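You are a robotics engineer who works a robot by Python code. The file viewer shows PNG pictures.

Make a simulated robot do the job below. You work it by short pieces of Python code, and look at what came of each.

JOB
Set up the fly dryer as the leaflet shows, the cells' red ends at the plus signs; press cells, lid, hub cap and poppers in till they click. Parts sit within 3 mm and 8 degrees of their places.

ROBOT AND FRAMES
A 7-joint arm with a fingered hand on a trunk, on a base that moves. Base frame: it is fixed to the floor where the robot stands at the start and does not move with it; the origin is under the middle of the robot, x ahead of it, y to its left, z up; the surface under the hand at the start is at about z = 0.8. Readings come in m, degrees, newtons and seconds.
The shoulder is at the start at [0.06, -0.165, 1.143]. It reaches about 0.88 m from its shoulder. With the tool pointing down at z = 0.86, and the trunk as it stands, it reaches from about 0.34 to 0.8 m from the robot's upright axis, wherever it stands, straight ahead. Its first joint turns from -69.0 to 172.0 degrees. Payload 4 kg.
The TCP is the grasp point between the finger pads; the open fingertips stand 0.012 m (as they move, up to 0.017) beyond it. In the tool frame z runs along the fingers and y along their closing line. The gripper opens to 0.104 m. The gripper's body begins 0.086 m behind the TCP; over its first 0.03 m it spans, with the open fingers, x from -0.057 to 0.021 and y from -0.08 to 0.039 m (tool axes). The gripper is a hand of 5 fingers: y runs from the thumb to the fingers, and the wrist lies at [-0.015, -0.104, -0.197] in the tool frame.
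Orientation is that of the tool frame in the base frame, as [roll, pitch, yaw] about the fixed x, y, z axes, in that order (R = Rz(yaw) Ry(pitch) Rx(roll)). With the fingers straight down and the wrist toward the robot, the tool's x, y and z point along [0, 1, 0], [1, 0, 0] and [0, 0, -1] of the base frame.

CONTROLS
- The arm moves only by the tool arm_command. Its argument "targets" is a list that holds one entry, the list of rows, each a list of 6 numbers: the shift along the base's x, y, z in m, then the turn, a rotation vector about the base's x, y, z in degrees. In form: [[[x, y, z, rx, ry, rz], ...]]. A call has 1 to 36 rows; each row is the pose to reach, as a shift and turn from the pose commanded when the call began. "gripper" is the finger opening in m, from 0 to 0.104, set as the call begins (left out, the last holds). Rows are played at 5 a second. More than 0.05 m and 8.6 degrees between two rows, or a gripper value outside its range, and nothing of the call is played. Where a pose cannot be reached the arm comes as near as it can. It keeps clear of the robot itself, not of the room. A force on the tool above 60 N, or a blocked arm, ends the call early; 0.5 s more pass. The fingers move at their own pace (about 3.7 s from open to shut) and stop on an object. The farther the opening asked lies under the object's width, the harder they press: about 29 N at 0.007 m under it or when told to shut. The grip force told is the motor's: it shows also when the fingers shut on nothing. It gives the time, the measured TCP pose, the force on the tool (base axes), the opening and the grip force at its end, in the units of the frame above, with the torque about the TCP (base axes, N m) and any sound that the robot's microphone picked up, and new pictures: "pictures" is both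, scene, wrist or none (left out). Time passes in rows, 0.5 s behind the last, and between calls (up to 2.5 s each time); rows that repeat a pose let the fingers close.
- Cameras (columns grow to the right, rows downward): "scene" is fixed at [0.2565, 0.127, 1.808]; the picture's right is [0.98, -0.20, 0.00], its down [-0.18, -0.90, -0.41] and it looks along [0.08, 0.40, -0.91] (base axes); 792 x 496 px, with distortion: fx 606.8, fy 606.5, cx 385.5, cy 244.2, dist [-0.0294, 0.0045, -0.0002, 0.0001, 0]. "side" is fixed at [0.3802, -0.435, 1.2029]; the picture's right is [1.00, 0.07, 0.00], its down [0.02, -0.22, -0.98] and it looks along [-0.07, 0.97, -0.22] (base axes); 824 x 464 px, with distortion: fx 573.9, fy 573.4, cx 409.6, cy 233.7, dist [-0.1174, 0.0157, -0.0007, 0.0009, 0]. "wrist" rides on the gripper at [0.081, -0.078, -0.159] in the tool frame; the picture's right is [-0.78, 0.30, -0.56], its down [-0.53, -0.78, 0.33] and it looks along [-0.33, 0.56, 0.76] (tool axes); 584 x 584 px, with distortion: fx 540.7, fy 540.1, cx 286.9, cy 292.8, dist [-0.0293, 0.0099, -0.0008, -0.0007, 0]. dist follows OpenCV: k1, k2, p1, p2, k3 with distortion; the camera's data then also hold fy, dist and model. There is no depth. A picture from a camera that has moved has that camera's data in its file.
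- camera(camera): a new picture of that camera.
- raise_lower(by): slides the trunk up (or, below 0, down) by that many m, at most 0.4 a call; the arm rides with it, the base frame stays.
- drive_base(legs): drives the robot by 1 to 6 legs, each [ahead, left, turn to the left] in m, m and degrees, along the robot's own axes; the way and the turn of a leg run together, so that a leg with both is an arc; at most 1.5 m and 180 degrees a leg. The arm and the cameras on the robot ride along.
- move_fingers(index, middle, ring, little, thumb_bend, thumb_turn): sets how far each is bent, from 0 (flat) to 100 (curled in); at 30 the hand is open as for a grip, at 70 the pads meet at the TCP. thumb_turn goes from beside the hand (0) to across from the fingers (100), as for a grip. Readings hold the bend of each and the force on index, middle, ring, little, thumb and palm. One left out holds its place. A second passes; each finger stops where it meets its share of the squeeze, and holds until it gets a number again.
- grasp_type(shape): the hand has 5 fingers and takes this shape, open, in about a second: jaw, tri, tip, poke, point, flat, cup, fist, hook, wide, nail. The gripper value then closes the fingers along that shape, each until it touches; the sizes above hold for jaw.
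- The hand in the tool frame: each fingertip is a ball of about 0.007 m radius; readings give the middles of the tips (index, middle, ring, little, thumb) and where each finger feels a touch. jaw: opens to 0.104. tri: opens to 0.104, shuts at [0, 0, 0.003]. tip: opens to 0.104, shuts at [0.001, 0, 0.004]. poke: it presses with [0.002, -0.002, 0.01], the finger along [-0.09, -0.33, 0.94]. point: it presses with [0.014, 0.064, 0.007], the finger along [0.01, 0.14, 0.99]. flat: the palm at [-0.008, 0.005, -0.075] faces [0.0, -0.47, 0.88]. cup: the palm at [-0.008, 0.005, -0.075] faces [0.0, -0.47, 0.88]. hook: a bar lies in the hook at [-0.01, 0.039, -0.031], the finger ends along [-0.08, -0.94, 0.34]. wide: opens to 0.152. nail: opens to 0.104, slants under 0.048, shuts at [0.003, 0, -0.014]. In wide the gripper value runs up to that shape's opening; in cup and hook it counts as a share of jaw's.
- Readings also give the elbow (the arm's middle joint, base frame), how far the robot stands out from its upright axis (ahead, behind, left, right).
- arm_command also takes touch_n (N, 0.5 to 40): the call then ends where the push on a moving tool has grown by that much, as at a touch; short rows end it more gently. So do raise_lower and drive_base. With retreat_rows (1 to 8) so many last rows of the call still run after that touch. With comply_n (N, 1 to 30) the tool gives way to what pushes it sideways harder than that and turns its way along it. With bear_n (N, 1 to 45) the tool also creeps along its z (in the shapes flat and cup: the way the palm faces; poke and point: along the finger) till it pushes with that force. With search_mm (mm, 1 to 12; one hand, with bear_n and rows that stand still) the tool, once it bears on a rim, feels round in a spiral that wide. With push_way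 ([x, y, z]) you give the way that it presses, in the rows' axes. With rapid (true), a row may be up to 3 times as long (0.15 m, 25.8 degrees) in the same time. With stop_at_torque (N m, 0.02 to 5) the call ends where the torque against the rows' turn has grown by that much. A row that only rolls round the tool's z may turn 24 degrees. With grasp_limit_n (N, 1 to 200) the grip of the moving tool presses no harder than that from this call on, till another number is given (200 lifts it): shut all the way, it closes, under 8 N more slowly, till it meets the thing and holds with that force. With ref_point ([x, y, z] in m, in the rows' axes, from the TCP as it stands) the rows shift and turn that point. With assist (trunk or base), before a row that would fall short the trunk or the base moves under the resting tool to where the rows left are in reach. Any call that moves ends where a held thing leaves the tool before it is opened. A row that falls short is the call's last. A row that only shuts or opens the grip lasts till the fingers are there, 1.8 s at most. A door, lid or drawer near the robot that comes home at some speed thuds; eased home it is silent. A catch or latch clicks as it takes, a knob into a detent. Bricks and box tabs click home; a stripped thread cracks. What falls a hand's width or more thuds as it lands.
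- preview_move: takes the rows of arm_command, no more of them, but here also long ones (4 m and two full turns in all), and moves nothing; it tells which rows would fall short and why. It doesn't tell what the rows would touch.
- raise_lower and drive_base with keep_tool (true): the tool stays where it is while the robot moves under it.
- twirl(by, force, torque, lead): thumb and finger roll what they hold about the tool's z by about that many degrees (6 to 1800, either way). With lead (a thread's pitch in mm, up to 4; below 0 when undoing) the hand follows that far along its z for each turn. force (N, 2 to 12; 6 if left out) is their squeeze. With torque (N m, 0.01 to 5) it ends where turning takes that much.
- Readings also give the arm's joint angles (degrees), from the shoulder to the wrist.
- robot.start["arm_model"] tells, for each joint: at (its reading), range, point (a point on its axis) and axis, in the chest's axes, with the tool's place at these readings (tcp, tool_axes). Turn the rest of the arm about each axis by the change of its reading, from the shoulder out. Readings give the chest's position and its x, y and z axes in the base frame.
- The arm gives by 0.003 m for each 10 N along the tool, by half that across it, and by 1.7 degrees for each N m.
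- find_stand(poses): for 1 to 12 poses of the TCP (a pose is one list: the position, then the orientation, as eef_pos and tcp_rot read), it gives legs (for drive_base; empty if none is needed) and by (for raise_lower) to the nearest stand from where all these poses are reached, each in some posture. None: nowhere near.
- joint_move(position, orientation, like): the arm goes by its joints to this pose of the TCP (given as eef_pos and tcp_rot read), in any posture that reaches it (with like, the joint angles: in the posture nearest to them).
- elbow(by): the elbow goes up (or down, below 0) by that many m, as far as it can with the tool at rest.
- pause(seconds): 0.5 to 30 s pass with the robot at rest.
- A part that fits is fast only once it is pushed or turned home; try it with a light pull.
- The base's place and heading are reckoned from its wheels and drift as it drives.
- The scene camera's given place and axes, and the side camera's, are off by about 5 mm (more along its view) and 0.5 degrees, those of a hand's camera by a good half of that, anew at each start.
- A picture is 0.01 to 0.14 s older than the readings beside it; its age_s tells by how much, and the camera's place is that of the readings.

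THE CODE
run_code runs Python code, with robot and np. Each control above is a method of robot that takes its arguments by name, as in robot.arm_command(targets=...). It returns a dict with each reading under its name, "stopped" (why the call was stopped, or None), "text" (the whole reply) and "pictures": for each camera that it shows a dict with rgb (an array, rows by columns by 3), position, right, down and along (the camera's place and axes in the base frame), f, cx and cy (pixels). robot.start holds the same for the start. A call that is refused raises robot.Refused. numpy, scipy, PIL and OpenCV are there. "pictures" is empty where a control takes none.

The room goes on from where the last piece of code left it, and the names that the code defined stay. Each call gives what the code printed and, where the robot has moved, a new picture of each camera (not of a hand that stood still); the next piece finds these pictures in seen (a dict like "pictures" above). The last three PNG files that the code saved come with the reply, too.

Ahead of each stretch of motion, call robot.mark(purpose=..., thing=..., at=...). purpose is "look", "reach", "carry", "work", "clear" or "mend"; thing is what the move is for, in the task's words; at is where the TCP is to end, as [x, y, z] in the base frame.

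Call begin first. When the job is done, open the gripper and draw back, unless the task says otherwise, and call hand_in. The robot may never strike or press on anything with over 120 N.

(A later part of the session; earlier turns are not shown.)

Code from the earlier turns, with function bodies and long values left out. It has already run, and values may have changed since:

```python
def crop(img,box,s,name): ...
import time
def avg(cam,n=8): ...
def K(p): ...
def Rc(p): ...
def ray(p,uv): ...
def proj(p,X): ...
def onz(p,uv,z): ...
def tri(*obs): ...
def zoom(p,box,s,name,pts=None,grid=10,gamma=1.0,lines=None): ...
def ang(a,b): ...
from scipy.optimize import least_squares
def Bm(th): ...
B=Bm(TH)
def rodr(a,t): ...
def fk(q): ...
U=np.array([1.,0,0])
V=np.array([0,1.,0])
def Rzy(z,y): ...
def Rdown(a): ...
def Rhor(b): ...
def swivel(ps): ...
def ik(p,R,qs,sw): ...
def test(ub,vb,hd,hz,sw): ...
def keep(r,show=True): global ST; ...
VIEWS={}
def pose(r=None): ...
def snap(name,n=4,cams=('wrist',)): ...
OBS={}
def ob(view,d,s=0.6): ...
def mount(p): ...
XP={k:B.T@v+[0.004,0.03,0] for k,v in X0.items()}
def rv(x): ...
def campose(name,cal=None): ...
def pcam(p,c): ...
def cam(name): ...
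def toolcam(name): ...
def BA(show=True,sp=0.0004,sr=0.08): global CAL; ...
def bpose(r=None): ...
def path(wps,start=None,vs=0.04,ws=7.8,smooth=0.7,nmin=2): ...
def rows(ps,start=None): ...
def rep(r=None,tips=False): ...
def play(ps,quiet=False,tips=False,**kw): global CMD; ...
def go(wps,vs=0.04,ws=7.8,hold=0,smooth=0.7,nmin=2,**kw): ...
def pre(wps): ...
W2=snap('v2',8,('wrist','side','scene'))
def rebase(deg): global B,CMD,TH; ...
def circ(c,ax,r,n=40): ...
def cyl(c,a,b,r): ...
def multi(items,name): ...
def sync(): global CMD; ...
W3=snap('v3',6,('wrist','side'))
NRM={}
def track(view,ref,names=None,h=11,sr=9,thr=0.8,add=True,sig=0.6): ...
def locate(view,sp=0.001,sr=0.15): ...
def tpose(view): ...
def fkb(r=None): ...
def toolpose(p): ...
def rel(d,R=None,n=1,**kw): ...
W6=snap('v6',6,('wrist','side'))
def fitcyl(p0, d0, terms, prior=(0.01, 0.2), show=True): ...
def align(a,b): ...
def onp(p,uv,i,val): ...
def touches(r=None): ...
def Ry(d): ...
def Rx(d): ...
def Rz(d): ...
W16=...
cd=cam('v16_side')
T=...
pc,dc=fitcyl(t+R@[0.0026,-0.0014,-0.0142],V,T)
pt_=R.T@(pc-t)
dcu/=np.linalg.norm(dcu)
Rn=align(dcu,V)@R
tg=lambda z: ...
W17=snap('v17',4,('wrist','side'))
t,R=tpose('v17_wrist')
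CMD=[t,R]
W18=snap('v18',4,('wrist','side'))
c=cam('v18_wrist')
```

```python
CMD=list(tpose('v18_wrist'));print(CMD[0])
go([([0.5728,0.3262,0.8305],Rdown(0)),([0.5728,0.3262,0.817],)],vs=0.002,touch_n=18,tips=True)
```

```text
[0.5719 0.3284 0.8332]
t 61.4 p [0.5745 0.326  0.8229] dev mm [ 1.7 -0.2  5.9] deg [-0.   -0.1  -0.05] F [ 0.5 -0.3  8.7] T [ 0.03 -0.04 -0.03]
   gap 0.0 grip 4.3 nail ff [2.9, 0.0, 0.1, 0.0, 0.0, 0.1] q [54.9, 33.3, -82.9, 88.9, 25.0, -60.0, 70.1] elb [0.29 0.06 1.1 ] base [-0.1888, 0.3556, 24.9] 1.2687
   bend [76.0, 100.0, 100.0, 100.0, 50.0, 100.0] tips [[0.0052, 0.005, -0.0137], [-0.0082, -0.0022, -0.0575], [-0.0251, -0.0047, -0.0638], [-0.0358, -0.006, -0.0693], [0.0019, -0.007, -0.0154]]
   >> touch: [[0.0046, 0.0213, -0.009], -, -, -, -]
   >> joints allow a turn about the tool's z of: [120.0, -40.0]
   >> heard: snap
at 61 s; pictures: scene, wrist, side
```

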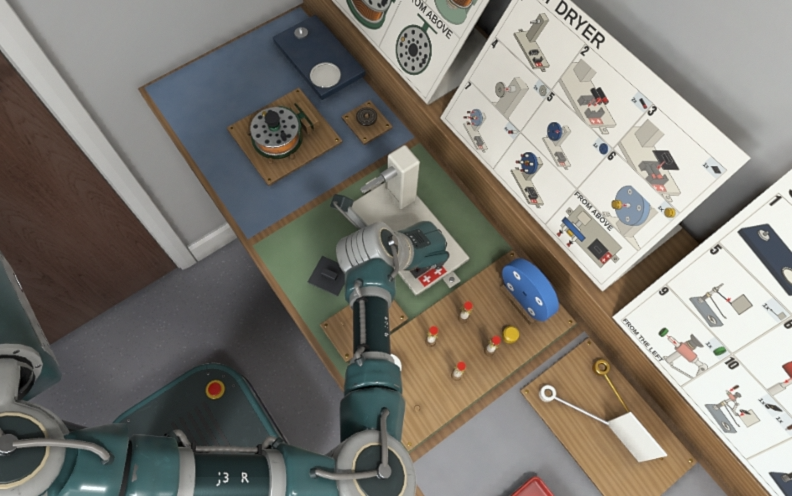

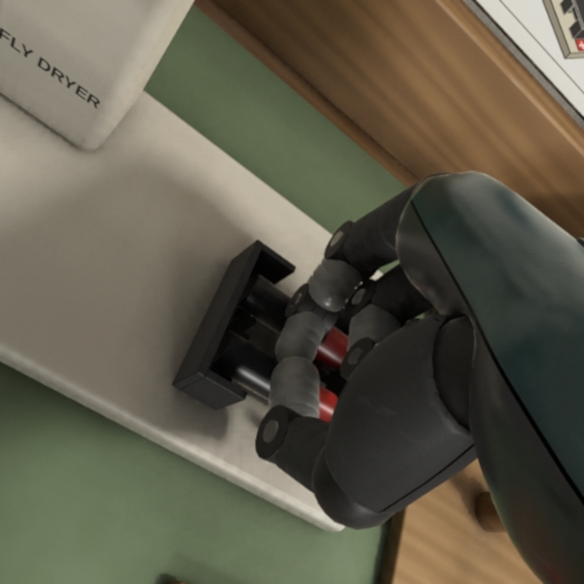

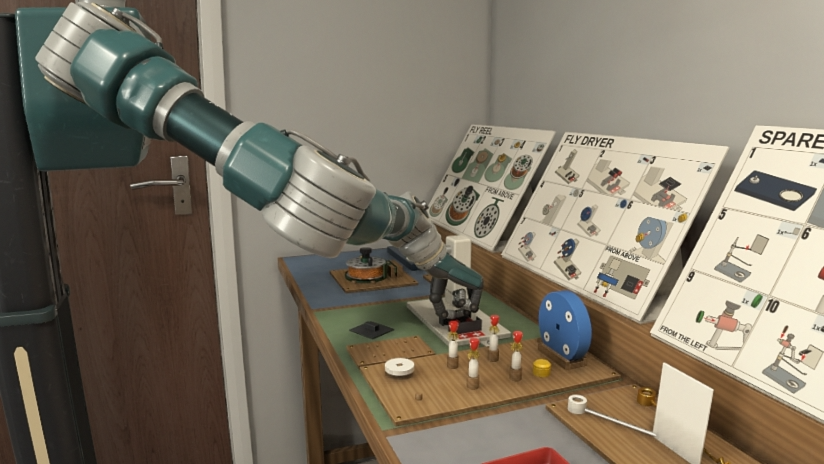

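```python
print([(k,XP[k]) for k in ('lidF','lidR','lidL')])
multi([(W2,(0,290,130,410),5.5,dict(gamma=0.6)),(W3,(0,120,130,290),4.5,dict(gamma=0.6))],'a.png')
multi([(W6,(0,260,80,420),4.5,dict(gamma=0.6)),(VIEWS['v10_side'],(345,315,400,345),16,dict(gamma=0.6,grid=5))],'b.png')
```

```text
[('lidF', array([0.4479, 0.4348, 0.8008])), ('lidR', array([0.4776, 0.3814, 0.8009])), ('lidL', array([0.3985, 0.4075, 0.8009]))]
at 61 s; pictures: a.png, b.png
```

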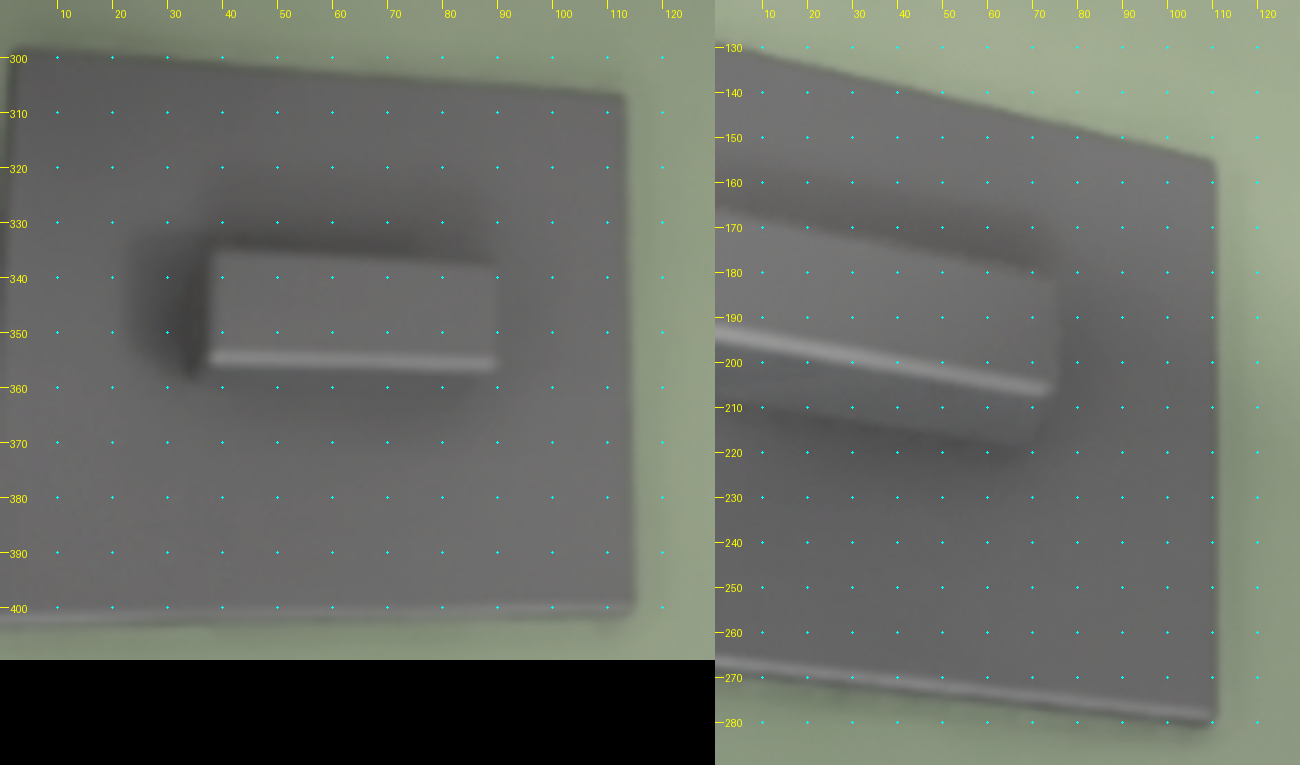

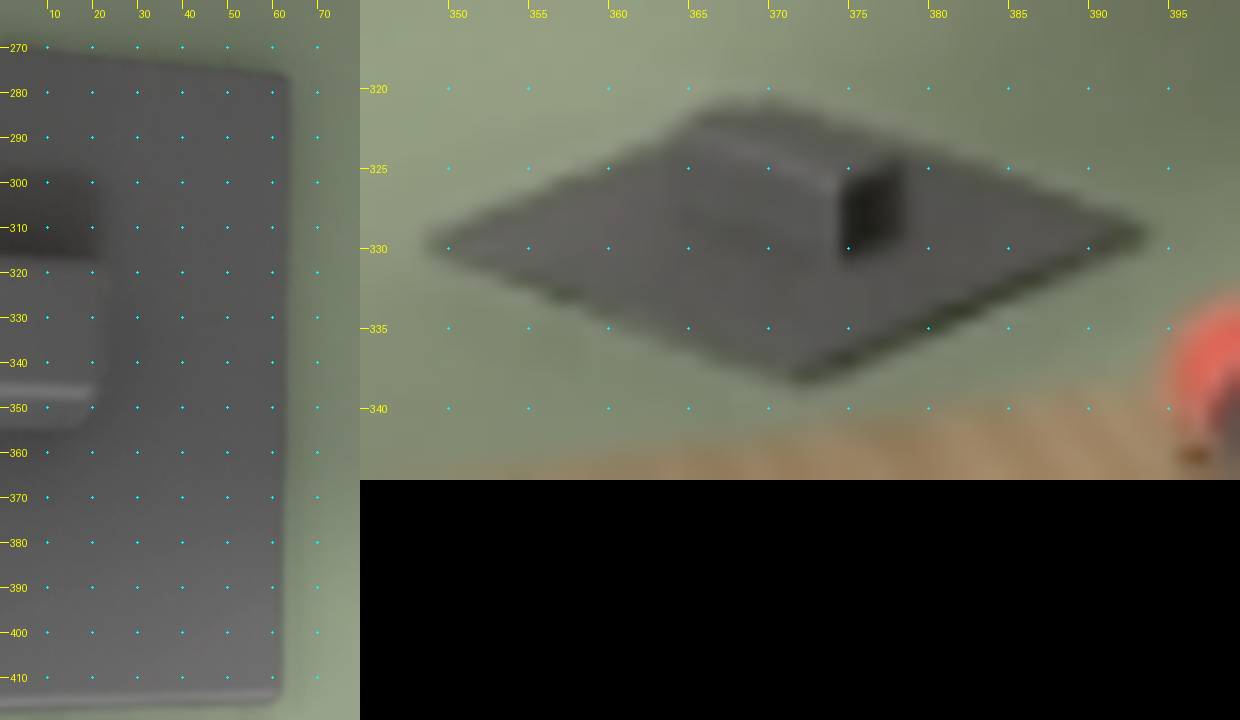

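```python
c2,c3,c6=cam('v2_wrist'),cam('v3_wrist'),cam('v6_wrist');cd=cam('D')
hN,e=tri((c2,(90,355.8)),(c3,(74.3,206.5)),(c6,(21,346.8)),(cd,(374.5,326)));print(hN,e)
lN,e=tri((c2,(115.3,400)),(c3,(110.8,278.5)),(c6,(62.2,413.5)));print(lN,e)
lR,e=tri((c2,(113.7,306.6)),(c3,(111,155)),(c6,(64.3,276)));print(lR,e)
hb,e=tri((c3,(68.5,220)),(c6,(17,354.5)),(cd,(374.5,331)));print(hb,e)
H=[onz(c2,uv,hN[2]) for uv in [(38,334.5),(90.3,337.3),(90,355.8),(37.3,354.5)]];print(np.array(H),np.mean(H,0))
lF=onz(c2,(1.3,298),lN[2]);print(lF,(lF+lN)/2,np.linalg.norm(lF-lR),np.linalg.norm(lN-lR),np.degrees(np.arctan2(*(lF-lR)[1::-1]))-90,np.degrees(np.arctan2(*(lR-lN)[1::-1])))
```

```text
[0.4397 0.38   0.8126] [0.0, 0.1, 0.3, 0.3]
[0.4275 0.3543 0.8031] [0.2, 0.0, 0.1]
[0.477  0.3815 0.8023] [0.1, 0.1, 0.2]
[0.4392 0.3794 0.8031] [0.3, 0.3, 0.5]
[[0.436  0.4088 0.8126]
 [0.449  0.3849 0.8126]
 [0.4397 0.38   0.8126]
 [0.4265 0.4036 0.8126]] [0.4378 0.3943 0.8126]
[0.4471 0.4347 0.8031] [0.4373 0.3945 0.8031] 0.06105207700610074 0.05644148296248219 29.284672040042068 28.75036513079686
at 61 s; pictures: none, as the robot has not moved
```

```python
Rl=Rdown(28.9);pl=np.array([0.4376,0.3944,0])-Rl@[0.003,-0.0008,0]
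robot.mark(purpose='reach',thing='lid',at=(B@(pl+[0,0,0.7965])).tolist())
go([([0.572,0.3265,0.85],Rdown(0),0.02),(pl+[0.01,-0.005,0.85],Rl),(pl+[0,0,0.822],Rl,0.015)],gripper=0.021,tips=True)
W19=snap('v19',6,('wrist','side','scene'))
c=cam('v19_wrist')
def rect(ctr,yaw,a,b): return np.array(ctr)+np.array([[a,b,0],[a,-b,0],[-a,-b,0],[-a,b,0],[a,b,0]])@Rz(yaw).T
zoom(W19,(0,0,584,584),2.3,'a.png',grid=20,gamma=0.7,pts=proj(c,list(XP.values())),lines=[proj(c,rect([0.4376,0.3944,0.803],28.9,0.0282,0.0303)),proj(c,rect([0.4376,0.3944,0.8126],28.9,0.0052,0.0135))])
cs=cam('S')
zoom(VIEWS['v19_scene'],(385,220,460,295),12,'b.png',gamma=0.7)
```

```text
t 63.6 p [0.4398 0.392  0.8238] dev mm [ 0.  -0.2  1.8] deg [-0.14  0.04 -0.05] F [-0.3  0.6 -0.1] T [ 0.03 -0.    0.01]
   gap 0.0216 grip 0.0 nail ff [0.0, 0.0, 0.0, 0.0, 0.1, 0.1] q [52.6, 39.2, -91.2, 110.6, 21.3, -55.4, 59.7] elb [0.26 0.04 1.1 ] base [-0.1888, 0.3556, 24.9] 1.2689
   bend [72.0, 93.0, 95.0, 96.0, 50.0, 100.0] tips [[0.0028, 0.0182, -0.014], [-0.0099, -0.0033, -0.0477], [-0.0246, -0.0063, -0.0557], [-0.0357, -0.0074, -0.0625], [0.0028, -0.018, -0.0146]]
   >> joints allow a turn about the tool's z of: [80.0, -40.0]
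at 64 s; pictures: scene, wrist, side, a.png, b.png
```

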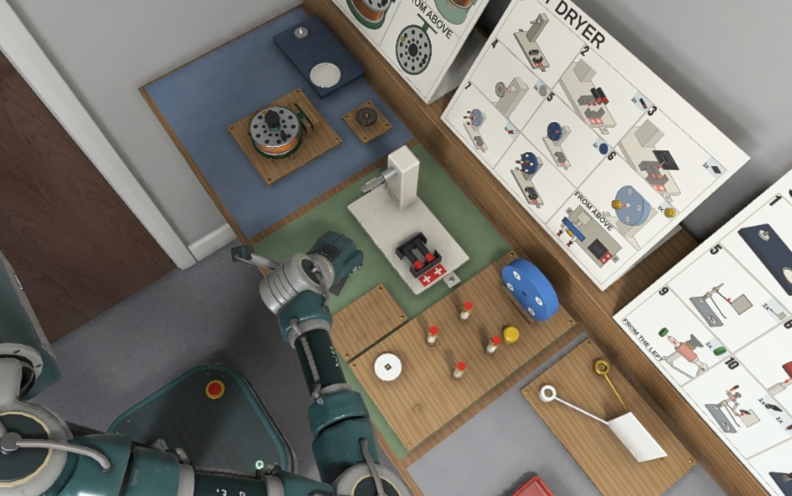

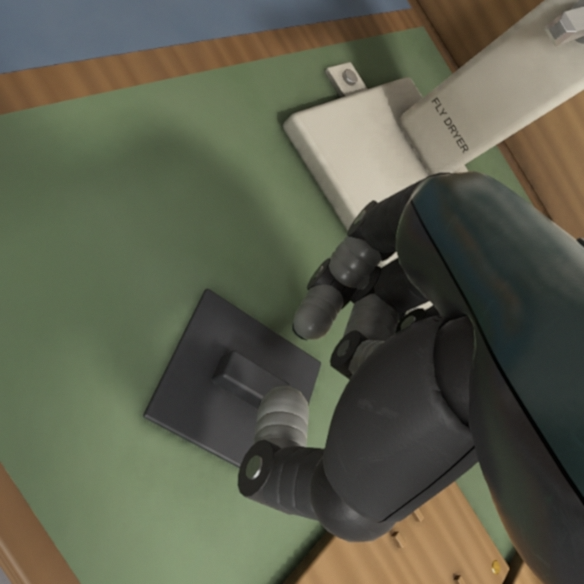

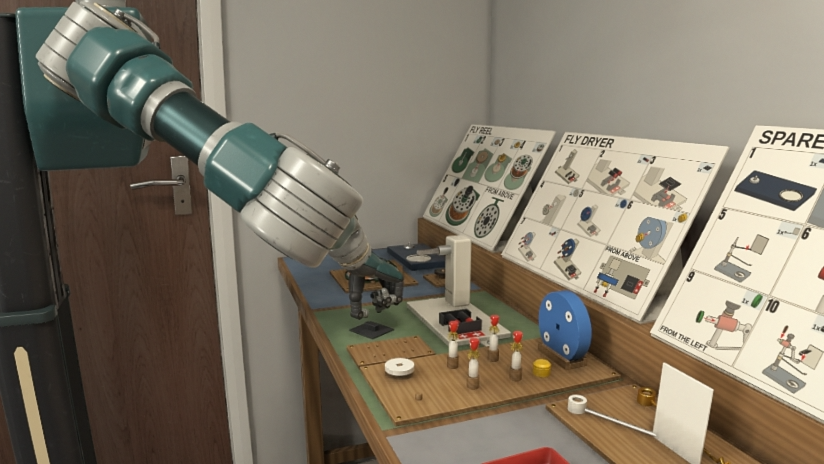

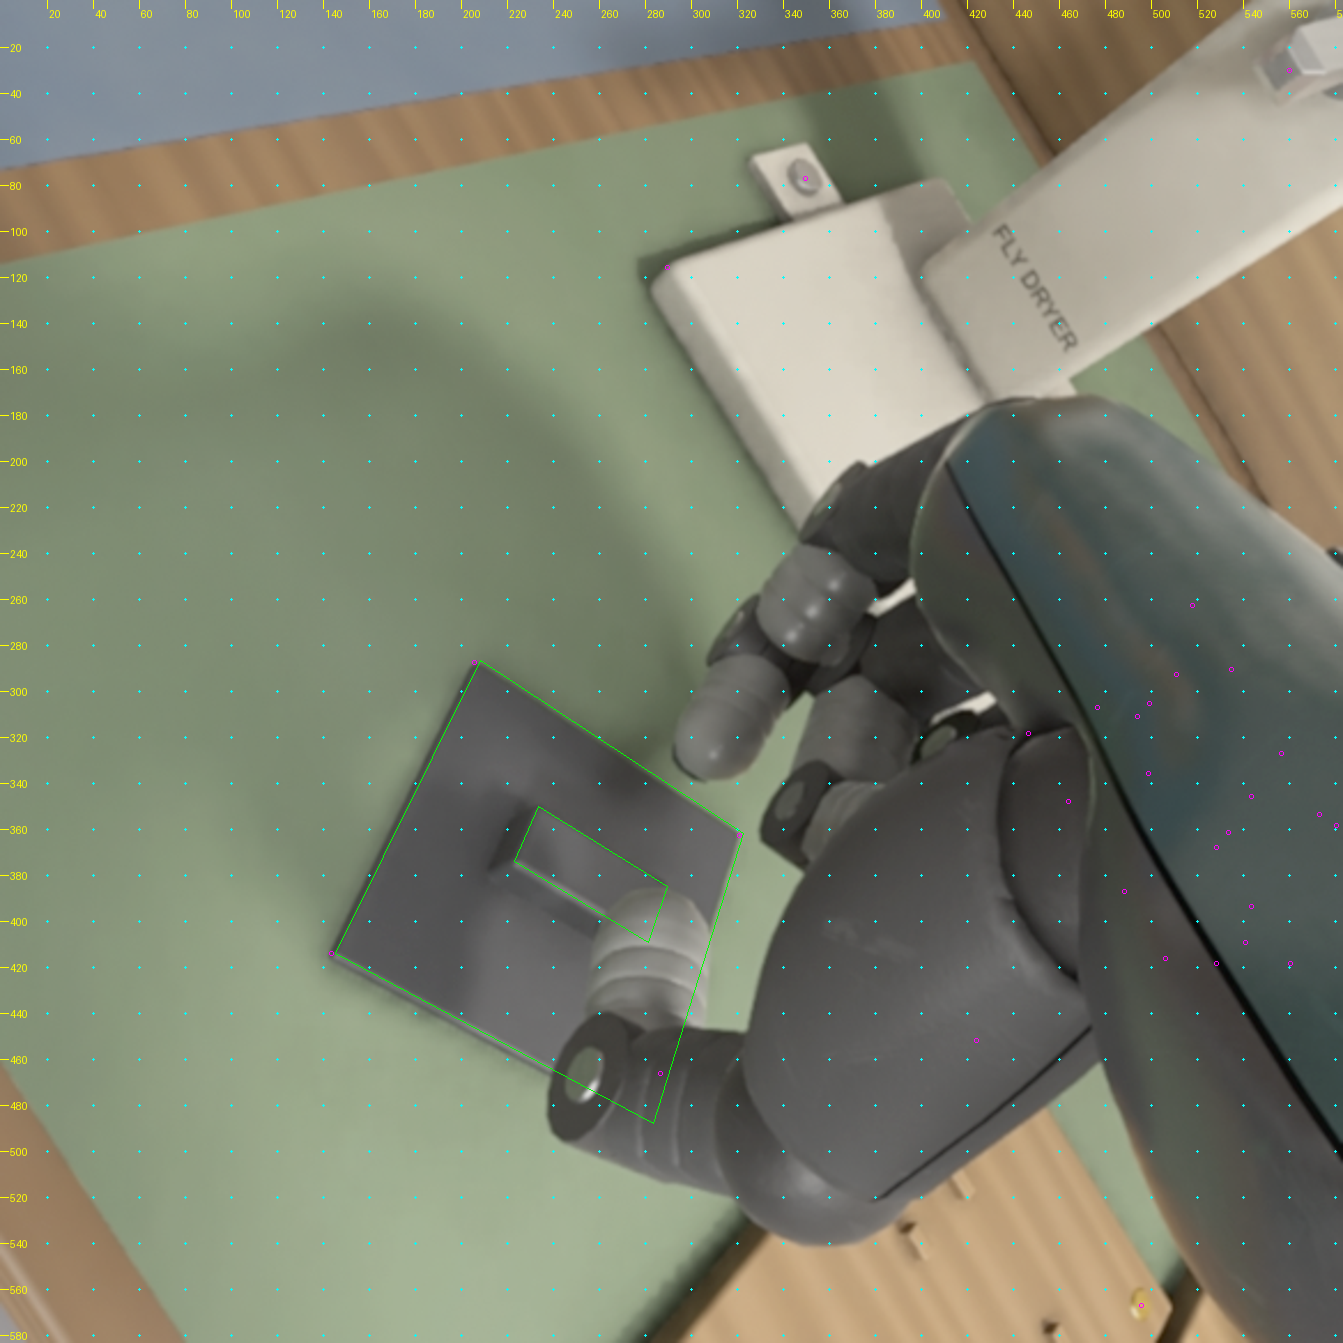

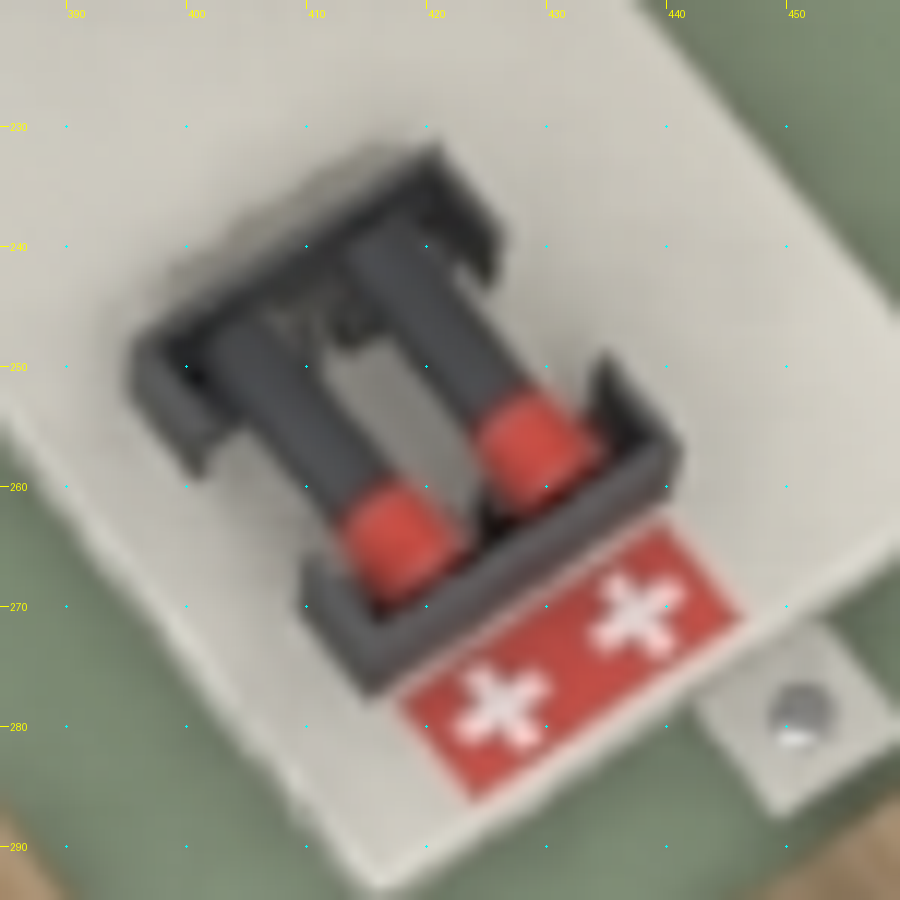

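```python
ob('v19_wrist',{'tabL':(349.3,76.3),'s3':(494.8,566.3),'lidF':(207,287.3),'lidL':(143.7,415)},0.9);locate('v19_wrist');CMD=list(tpose('v19_wrist'));print(CMD[0])
go([(pl+[0,0,0.808],Rl,0.008),(pl+[0,0,0.7935],)],vs=0.004,touch_n=3,tips=True)
if ST['stopped'] and CMD[0][2]<0.799:
    rel([0,0,0.0002],n=5,gripper=0.0,grasp_limit_n=5,tips=True)
W20=snap('v20',6,('wrist','side'))
zoom(W20,(140,230,400,480),4.5,'a.png',grid=20,gamma=0.55)
zoom(W19,(520,0,584,60),15,'b.png',grid=5)
```

```text
v19_wrist true-read [-0.12  0.02  0.13 -0.1  -0.   -0.1 ] n 4 rms 0.62
[0.4398 0.3922 0.824 ]
t 65.8 p [0.4409 0.3927 0.796 ] dev mm [1.1 0.5 2.5] deg [ 0.14 -0.04 -0.05] F [0.4 0.  2.9] T [ 0.03 -0.03  0.  ]
   gap 0.0214 grip 0.0 nail ff [1.8, 0.1, 0.2, 0.0, 0.2, 0.0] q [49.5, 38.2, -91.2, 106.6, 18.1, -51.8, 60.1] elb [0.25 0.04 1.09] base [-0.1888, 0.3556, 24.9] 1.2689
   bend [72.0, 93.0, 95.0, 96.0, 50.0, 100.0] tips [[0.0029, 0.0166, -0.0138], [-0.0099, -0.0033, -0.0477], [-0.0246, -0.0063, -0.0557], [-0.0357, -0.0074, -0.0625], [0.0028, -0.018, -0.0146]]
   >> touch: [[0.0069, 0.0124, -0.0069], -, -, -, [0.0032, -0.0189, -0.0072]]
   >> joints allow a turn about the tool's z of: [90.0, -40.0]
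   >> stopped in row 8: the force on the tool changed by as much as was asked; the commanded pose now lies on the row's line, as far along as the tool got
STOPPED stopped in row 8: the force on the tool changed by as much as was asked; the commanded pose now lies on the row's line, as far along as the tool got
t 68.2 p [0.4394 0.3926 0.7951] dev mm [-1.5 -0.1 -1.1] deg [ 0.01 -0.22 -0.1 ] F [-0.6 -0.8  2.5] T [ 0.04 -0.06  0.02]
   gap 0.0075 grip 5.0 nail ff [6.7, 0.0, 0.0, 0.1, 5.9, 0.0] q [49.4, 38.2, -91.2, 106.8, 17.9, -52.0, 60.2] elb [0.25 0.04 1.09] base [-0.1888, 0.3556, 24.9] 1.2689
   bend [75.0, 100.0, 100.0, 100.0, 50.0, 100.0] tips [[0.0051, 0.0081, -0.0142], [-0.0092, -0.0032, -0.0568], [-0.0256, -0.006, -0.0643], [-0.0371, -0.006, -0.0683], [0.0033, -0.0149, -0.0142]]
   >> mean force: [-0.22, -0.59, 2.59]
   >> touch: [[0.004, 0.0048, -0.0101], -, -, -, [0.003, -0.0089, -0.0152]]
   >> joints allow a turn about the tool's z of: [90.0, -40.0]
at 68 s; pictures: scene, wrist, side, a.png, b.png
```

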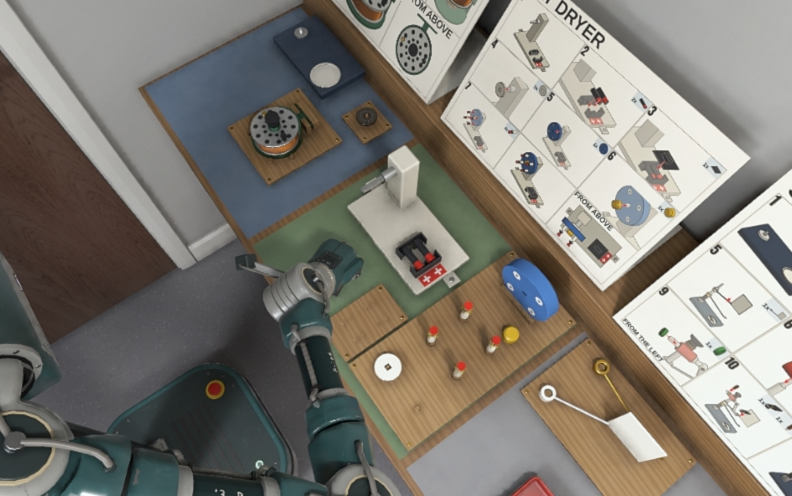

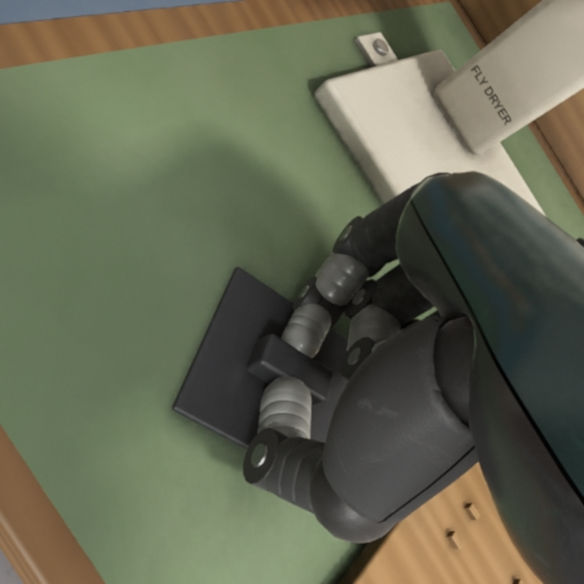

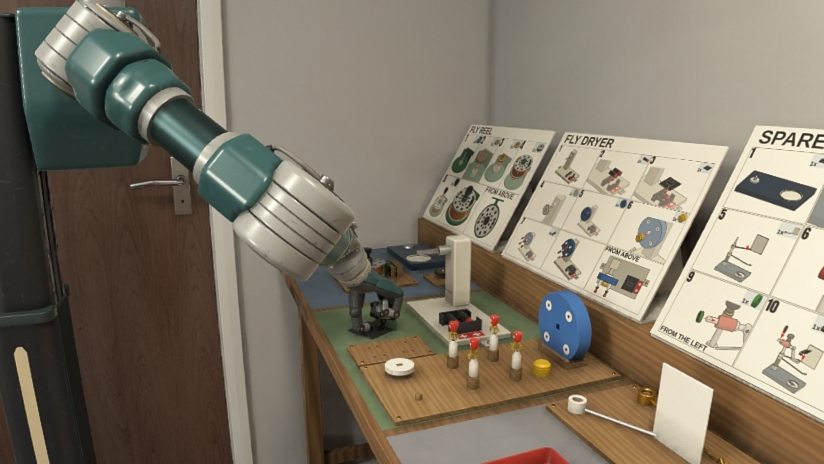

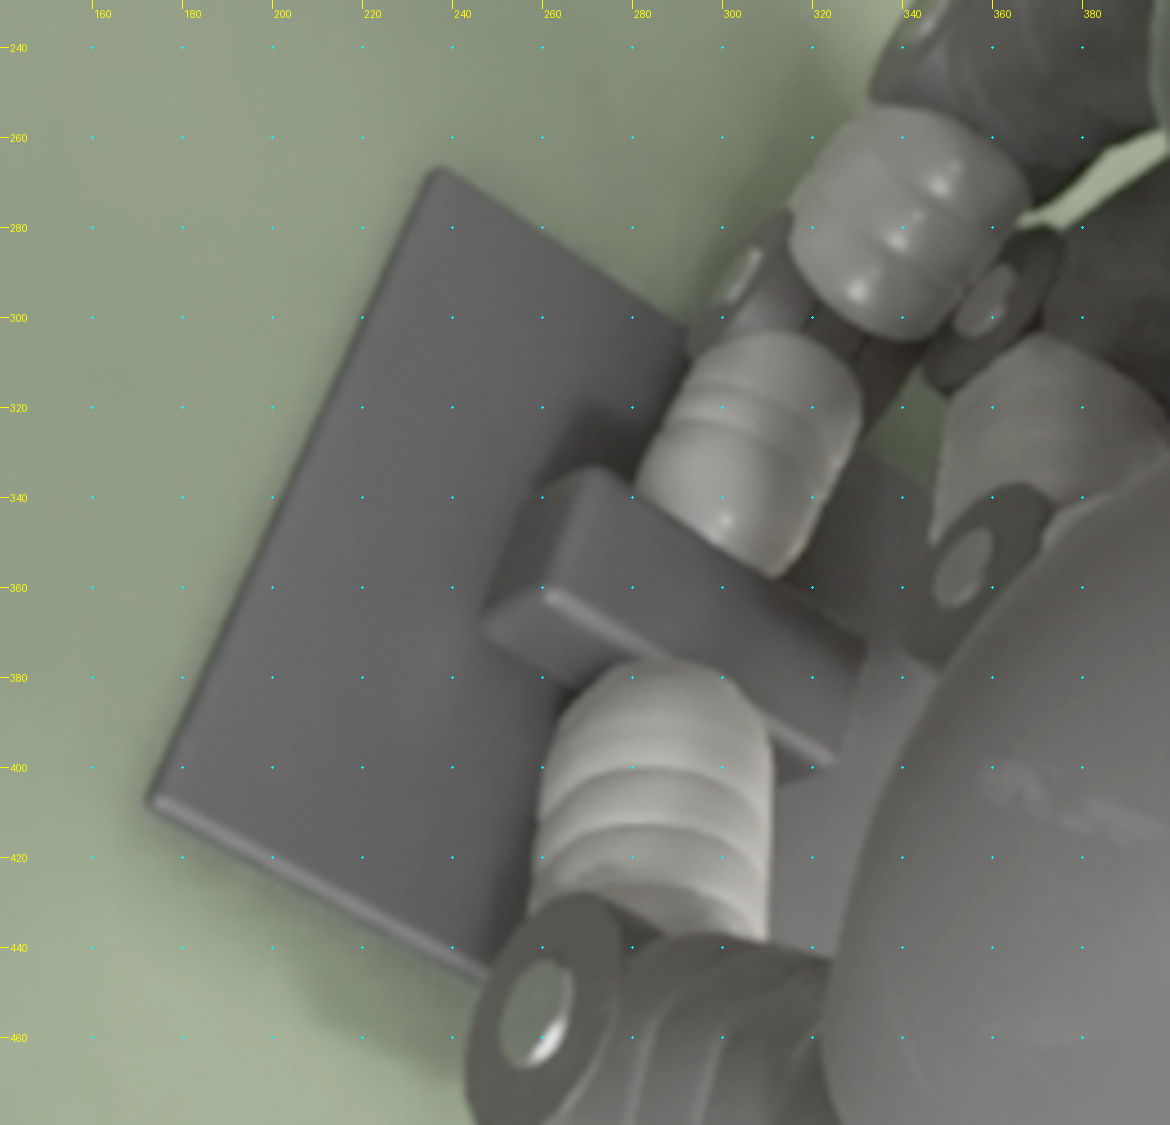

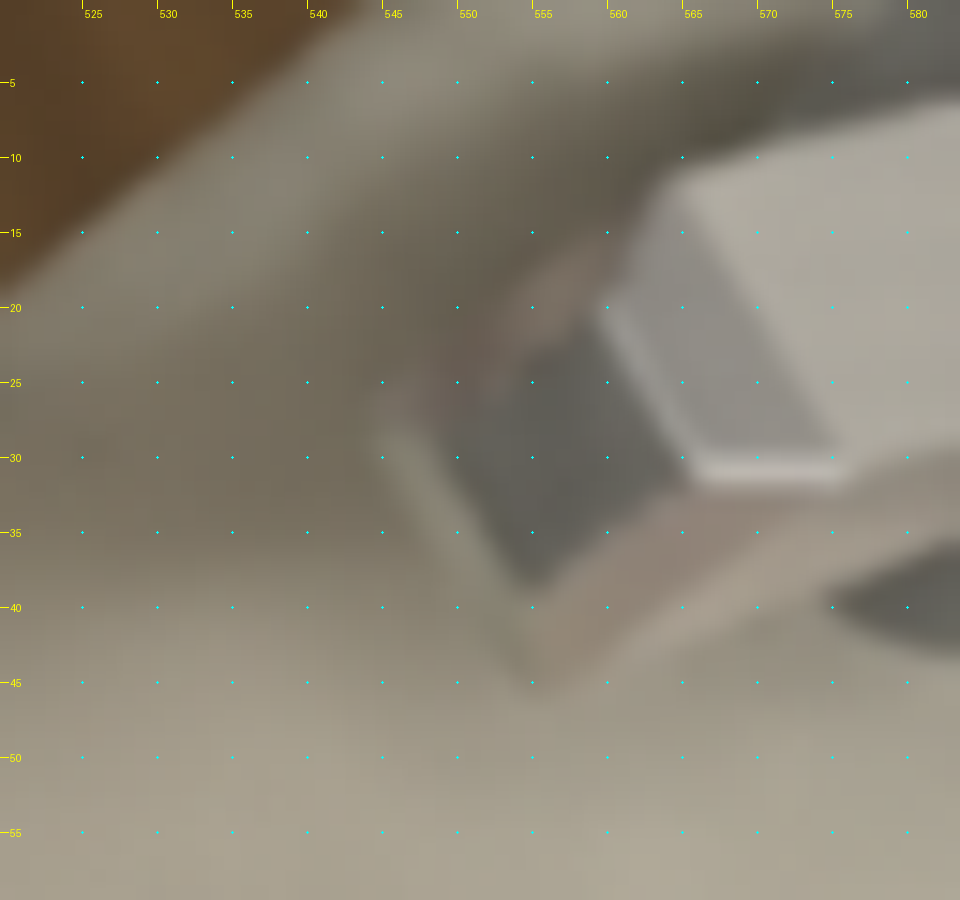

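```python
track('v20_wrist','v19_wrist',names=['tabL']);locate('v20_wrist');CMD=list(tpose('v20_wrist'));print(CMD[0])
tg=lambda z:np.array([0.583,0.3287,z])-Rdown(0)@[0.003,-0.002,-0.007]
robot.mark(purpose='carry',thing='lid',at=(B@tg(0.835)).tolist())
go([(CMD[0]+[0,0,0.02],None,0.008),(CMD[0]+[0.01,-0.004,0.055],Rdown(22),0.02),(tg(0.866)+[-0.015,0.006,0],Rdown(0)),(tg(0.85),Rdown(0),0.012)],vs=0.03,tips=True)
W21=snap('v21',6,('wrist','side'))
zoom(W21,(120,230,400,500),4.3,'a.png',grid=20,gamma=0.5,pts=proj(cam('v21_wrist'),list(XP.values())))
zoom(VIEWS['v21_side'],(425,285,495,345),14,'b.png',gamma=0.6,grid=5)
multi([(W21,(0,80,100,190),4.4,{}),(W19,(420,85,480,165),5,{}),(W2,(115,45,180,100),6,{})],'c.png')
```

```text
tabL [-2.  -0.2] 0.98; 
v20_wrist true-read [ 0.4  -0.52  0.5   0.02 -0.03 -0.05] n 1 rms 0.18
[0.44   0.3918 0.7961]
t 71.1 p [0.5836 0.3247 0.8428] dev mm [-1.4 -1.  -0.2] deg [-0.    0.4   0.45] F [ 0.5 -0.6  0.7] T [-0.01  0.03  0.03]
   gap 0.0073 grip 5.0 nail ff [6.2, 0.0, 0.0, 0.1, 6.3, 0.1] q [56.4, 33.5, -81.0, 89.3, 28.1, -61.7, 66.8] elb [0.29 0.06 1.11] base [-0.1888, 0.3556, 24.9] 1.268
   bend [75.0, 100.0, 100.0, 100.0, 50.0, 100.0] tips [[0.0039, 0.0077, -0.0133], [-0.0092, -0.0032, -0.0568], [-0.0249, -0.0051, -0.0642], [-0.0374, -0.0063, -0.0697], [0.0033, -0.0149, -0.0142]]
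   >> touch: [[0.0019, 0.003, -0.0102], -, -, -, [0.0008, -0.0086, -0.0127]]
   >> joints allow a turn about the tool's z of: [120.0, -120.0]
at 71 s; pictures: scene, wrist, side, a.png, b.png, c.png
```

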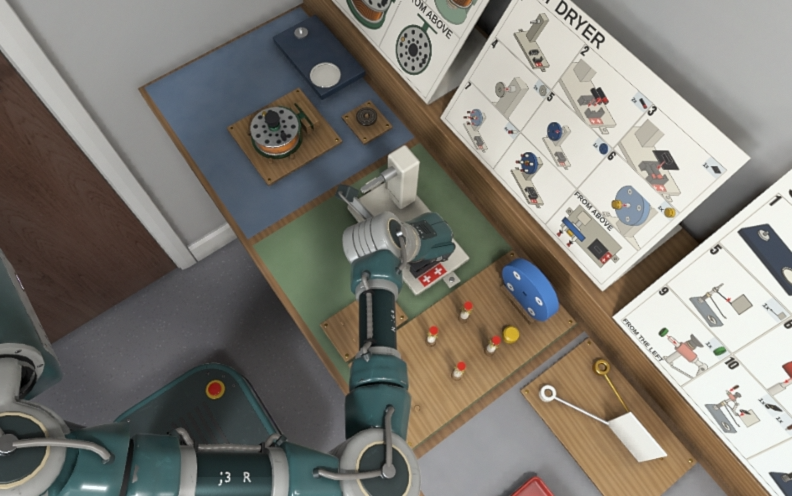

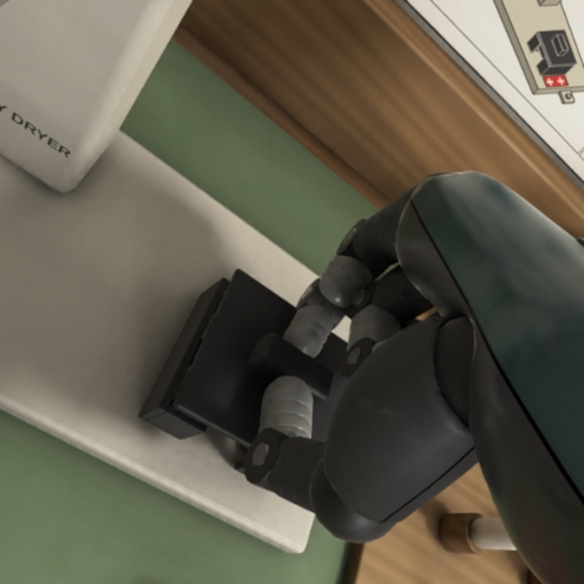

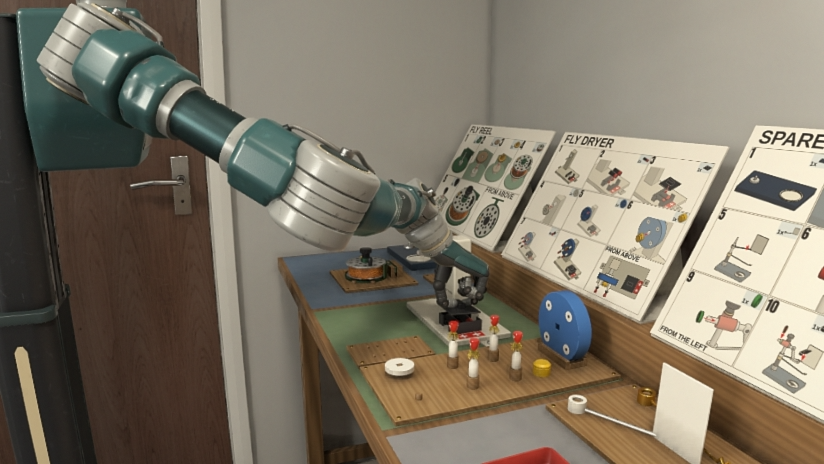

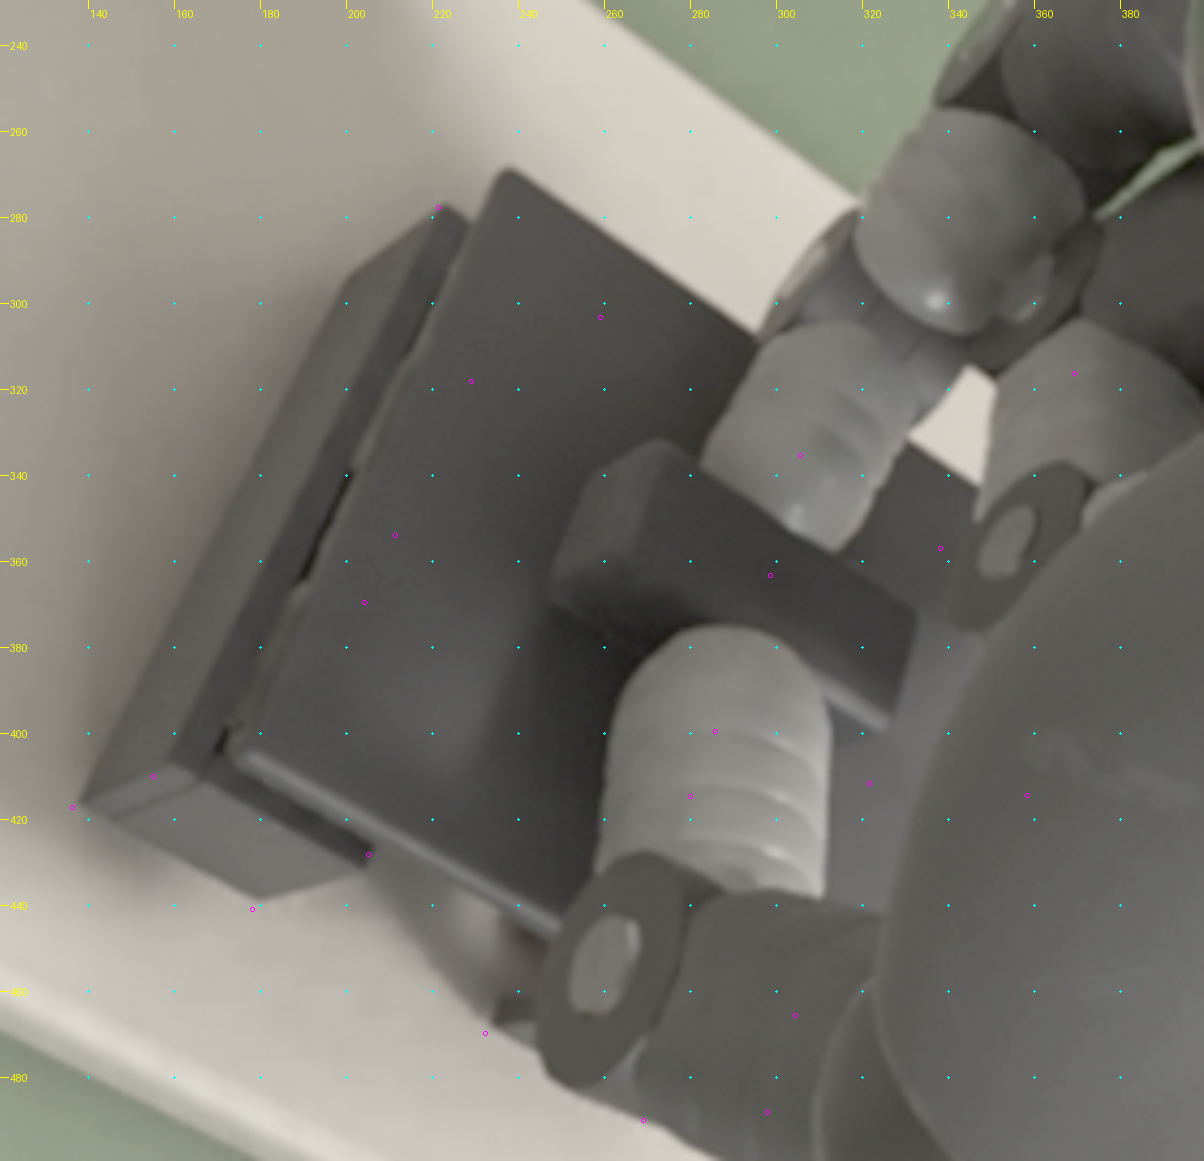

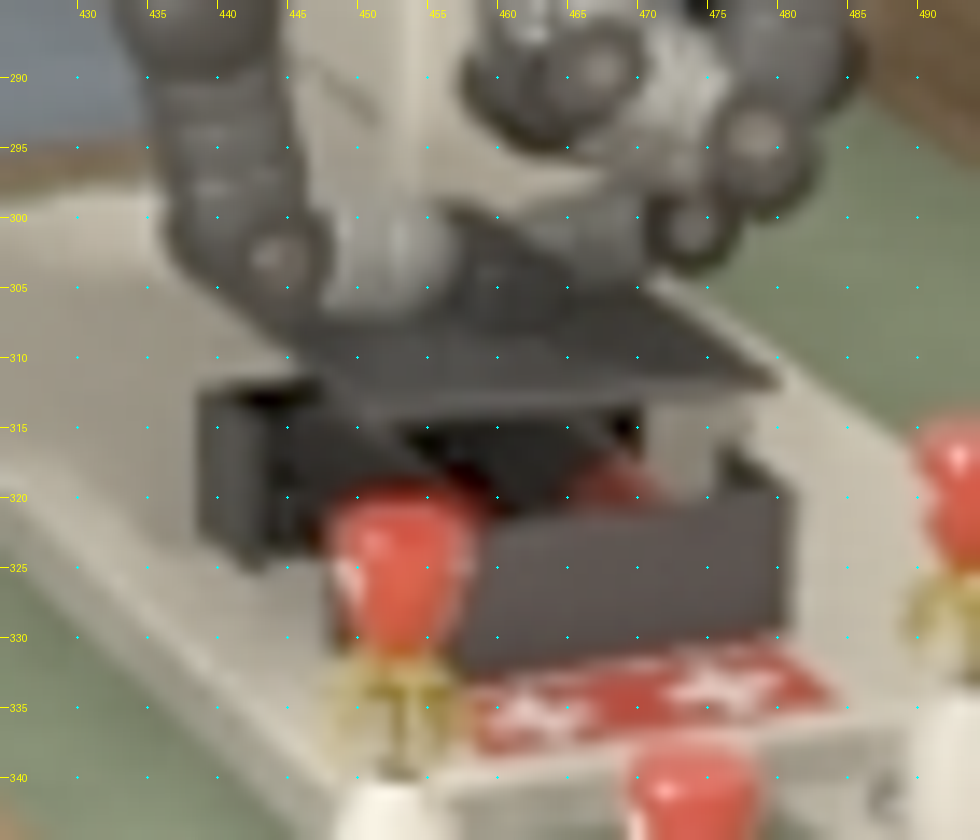

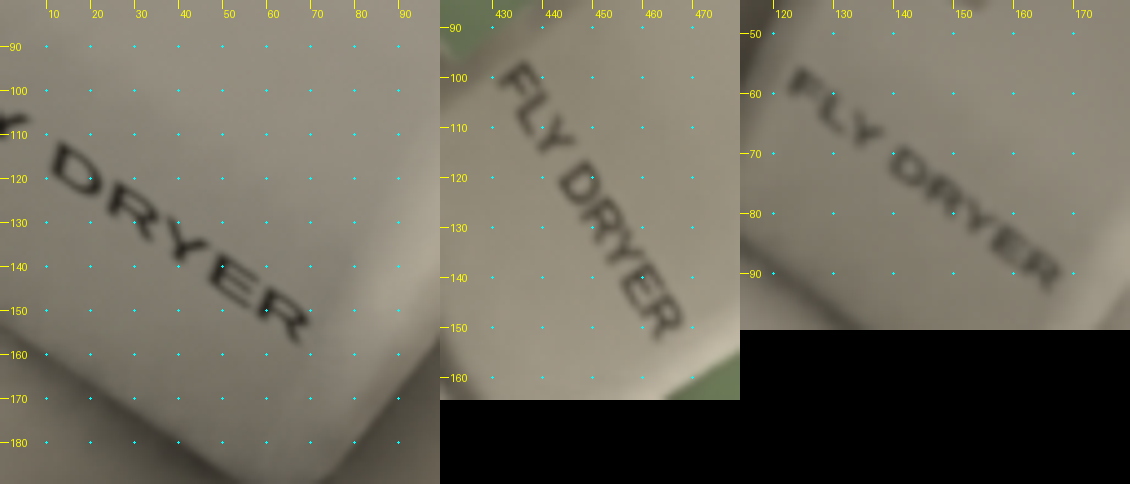

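```python
ob('v21_wrist',{'hBL':(222.3,276.5),'hFLb':(137.3,416),'hFLib':(179.8,438.8),'tD':(17.2,117.8),'tE':(51.5,142.8)},0.8)
ob('v19_wrist',{'tD':(446.8,121),'tE':(460.3,140.7)},0.8)
for k in('tD','tE'):
    XP[k]=tri((cam('v21_wrist'),OBS[('v21_wrist',k)][0]),(cam('v19_wrist'),OBS[('v19_wrist',k)][0]))[0];NRM[k]=U
for v in ('v2','v9','v12','v16','v17','v18','v19','v20'): track(v+'_wrist','v21_wrist',names=['tD','tE'],h=8,sr=7,thr=0.75)
for k in list(OBS):
    if k[1].startswith('lid'): OBS[k]=(OBS[k][0],1.5)
t0=time.time();BA(show=['hBL','hBR','hFL','hFLb','hFRb','tD','tE','shaft','washer','tabL','tabR']);print(time.time()-t0)
def fitrigid(p0,R0,terms,sp=0.003,sr=3):
    def un(x): return p0+x[:3],rv(x[3:])@R0
    def f(x):
        p,R=un(x);return np.concatenate([(proj(c,p+R@np.array(m))[0]-uv)/s for c,m,uv,s in terms]+[x[:3]/sp,x[3:]/np.radians(sr)])
    s=least_squares(f,np.zeros(6),x_scale=[1e-3]*3+[.01]*3);p,R=un(s.x)
    print('fit',p,'rot',np.round(s.x[3:]*57.3,2),'sd',np.round(np.sqrt(np.diag(np.linalg.inv(s.jac.T@s.jac)))*[1e3,1e3,1e3,57,57,57],2),'res',np.round(s.fun[:-6],1));return p,R
c=cam('v21_wrist');cd=cam('D');t,R=tpose('v21_wrist')
pL,RL=fitrigid(t+R@[0.003,-0.002,-0.007],np.eye(3),[(c,(0.0282,0.0303,0),(237.5,267),1),(c,(-0.0282,0.0303,0),(174.3,405.2),1),(c,(0.005,0.0135,0.0097),(273,330.5),1.5),(c,(0.005,-0.0135,0.0097),(333.5,370.5),1.5),(c,(-0.005,-0.0135,0.0097),(326,399.5),1.5),(cd,(0.0282,-0.0303,0),(480.7,311.3),0.5),(cd,(-0.0282,-0.0303,0),(449,313.5),1)])
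```

```text
tD [0.  0.3] 0.91; tE [-0.9  0.4] 0.90; 
tE [-2.4  1.9] 0.99; 
tE [-2.3  1.6] 0.99; 
tD [ 1.9 -0.8] 0.96; tE [0.2 0.4] 0.94; 
tD [-0.3 -1.3] 0.98; tE [-1.7  0.6] 0.94; 
tD [-2.5  0.5] 0.97; tE [-3.   0.7] 0.98; 
tD [ 1.4 -0.5] 0.91; tE [-0.9  0. ] 0.89; 
tD [ 2.3 -0.6] 0.89; tE [-0.4  0.3] 0.90; 
D rms 0.18 [] 
S rms 0.19 [] 
v10_wrist rms 0.28 [] [-0.11  0.11 -0.11 -0.   -0.   -0.02]
v12_wrist rms 0.20 [] [ 0.32 -0.7  -0.15 -0.   -0.01 -0.01]
v14_wrist rms 0.25 [] [-0.06  0.12 -0.1  -0.   -0.   -0.04]
v15_wrist rms 0.17 [] [-0.01 -0.22 -0.24  0.02 -0.02  0.01]
v16_wrist rms 0.55 [] [-0.12  0.55 -0.12 -0.08  0.01  0.15]
v17_wrist rms 0.30 [] [ 0.28  0.61 -0.28 -0.    0.01 -0.  ]
v18_wrist rms 0.27 [] [-0.26  0.31 -0.29  0.01  0.   -0.02]
v19_wrist rms 0.22 [] [ 0.1  -0.18  0.14 -0.02 -0.01 -0.02]
v1_wrist rms 0.31 [] [ 0.22 -0.04  0.2  -0.04 -0.08  0.04]
v20_wrist rms 0.17 [] [ 0.26 -0.27  0.48  0.02 -0.05 -0.04]
v21_wrist rms 0.36 [] [-0.52  0.03  0.19  0.    0.    0.02]
v2_wrist rms 0.27 [] [ 0.07 -0.34 -0.12  0.01  0.02 -0.03]
v3_wrist rms 0.24 [] [-0.24 -0.45  0.54 -0.   -0.04 -0.02]
v4_wrist rms 0.15 [] [-0.06 -0.08 -0.77 -0.02  0.07 -0.  ]
v5_wrist rms 0.16 [] [-0.25  0.45  0.02 -0.01 -0.01  0.04]
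v6_wrist rms 0.37 [] [ 0.17  0.22 -0.08 -0.    0.03  0.06]
v7_wrist rms 0.23 [] [ 0.39  0.44  0.14  0.04 -0.03 -0.01]
v8_wrist rms 0.32 [] [-0.1  -0.18  0.5   0.03 -0.08 -0.04]
v9_wrist rms 0.21 [] [-0.18 -0.34  0.17  0.02  0.   -0.03]
 tip v1_wrist [-1.8  1.5]; tip v1_wrist [0.2 0.2]; tip v1_wrist [-1.   1.1]; tip v1_wrist [ 1.9 -3.9]; tip v1_side [-0.2  0. ]; tip v1_side [ 0.3 -0. ]; tip v2_wrist [ 0.  -0.3]; tip v2_wrist [ 1.9 -0.5]; tip v2_side [-0.4  0.3]; tip v7_wrist [0.7 0.2];
w [-1.6508 -6.3154  0.3504 -0.0479 -0.0323  0.1986] +- [0.3362 0.2921 0.4217 0.0726 0.0719 0.0812] 
scene [ 4.8936 18.239  -0.3707  0.0797  0.1618 -0.7695] 
side [ 7.8019 11.1235 -0.2746  0.269  -0.0455 -0.6977] od [-0.0015  0.0118  0.0117]
hBL [0.612  0.3586 0.832 ] [0.4 0.3 0.6]
hBR [0.6117 0.2981 0.8321] [0.5 0.4 0.5]
hFL [0.5546 0.3589 0.832 ] [0.7 0.6 0.6]
hFLb [0.5551 0.3588 0.8127] [0.3 0.2 0.5]
hFRb [0.5549 0.2984 0.8126] [0.3 0.3 0.5]
tD [0.6122 0.4457 0.8405] [0.6 0.3 0.6]
tE [0.6119 0.4333 0.8401] [0.5 0.3 0.6]
shaft [0.5458 0.4433 0.9251] [1.2 0.8 1.4]
washer [0.4232 0.198  0.8234] [0.4 0.3 0.6]
tabL [0.6082 0.5005 0.8054] [1.  0.4 0.9]
tabR [0.6083 0.2615 0.8058] [0.7 0.4 0.7]
5.131751537322998
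fit [0.5809 0.3292 0.8497] rot [-1.07  3.07  0.29] sd [0.45 0.36 0.65 0.98 0.86 0.41] res [ 0.2 -0.4  1.4 -0.9 -1.8  2.  -0.9  1.7 -0.4 -0.9 -0.5 -1.5  2.1 -0.5]
at 71 s; pictures: none, as the robot has not moved
```

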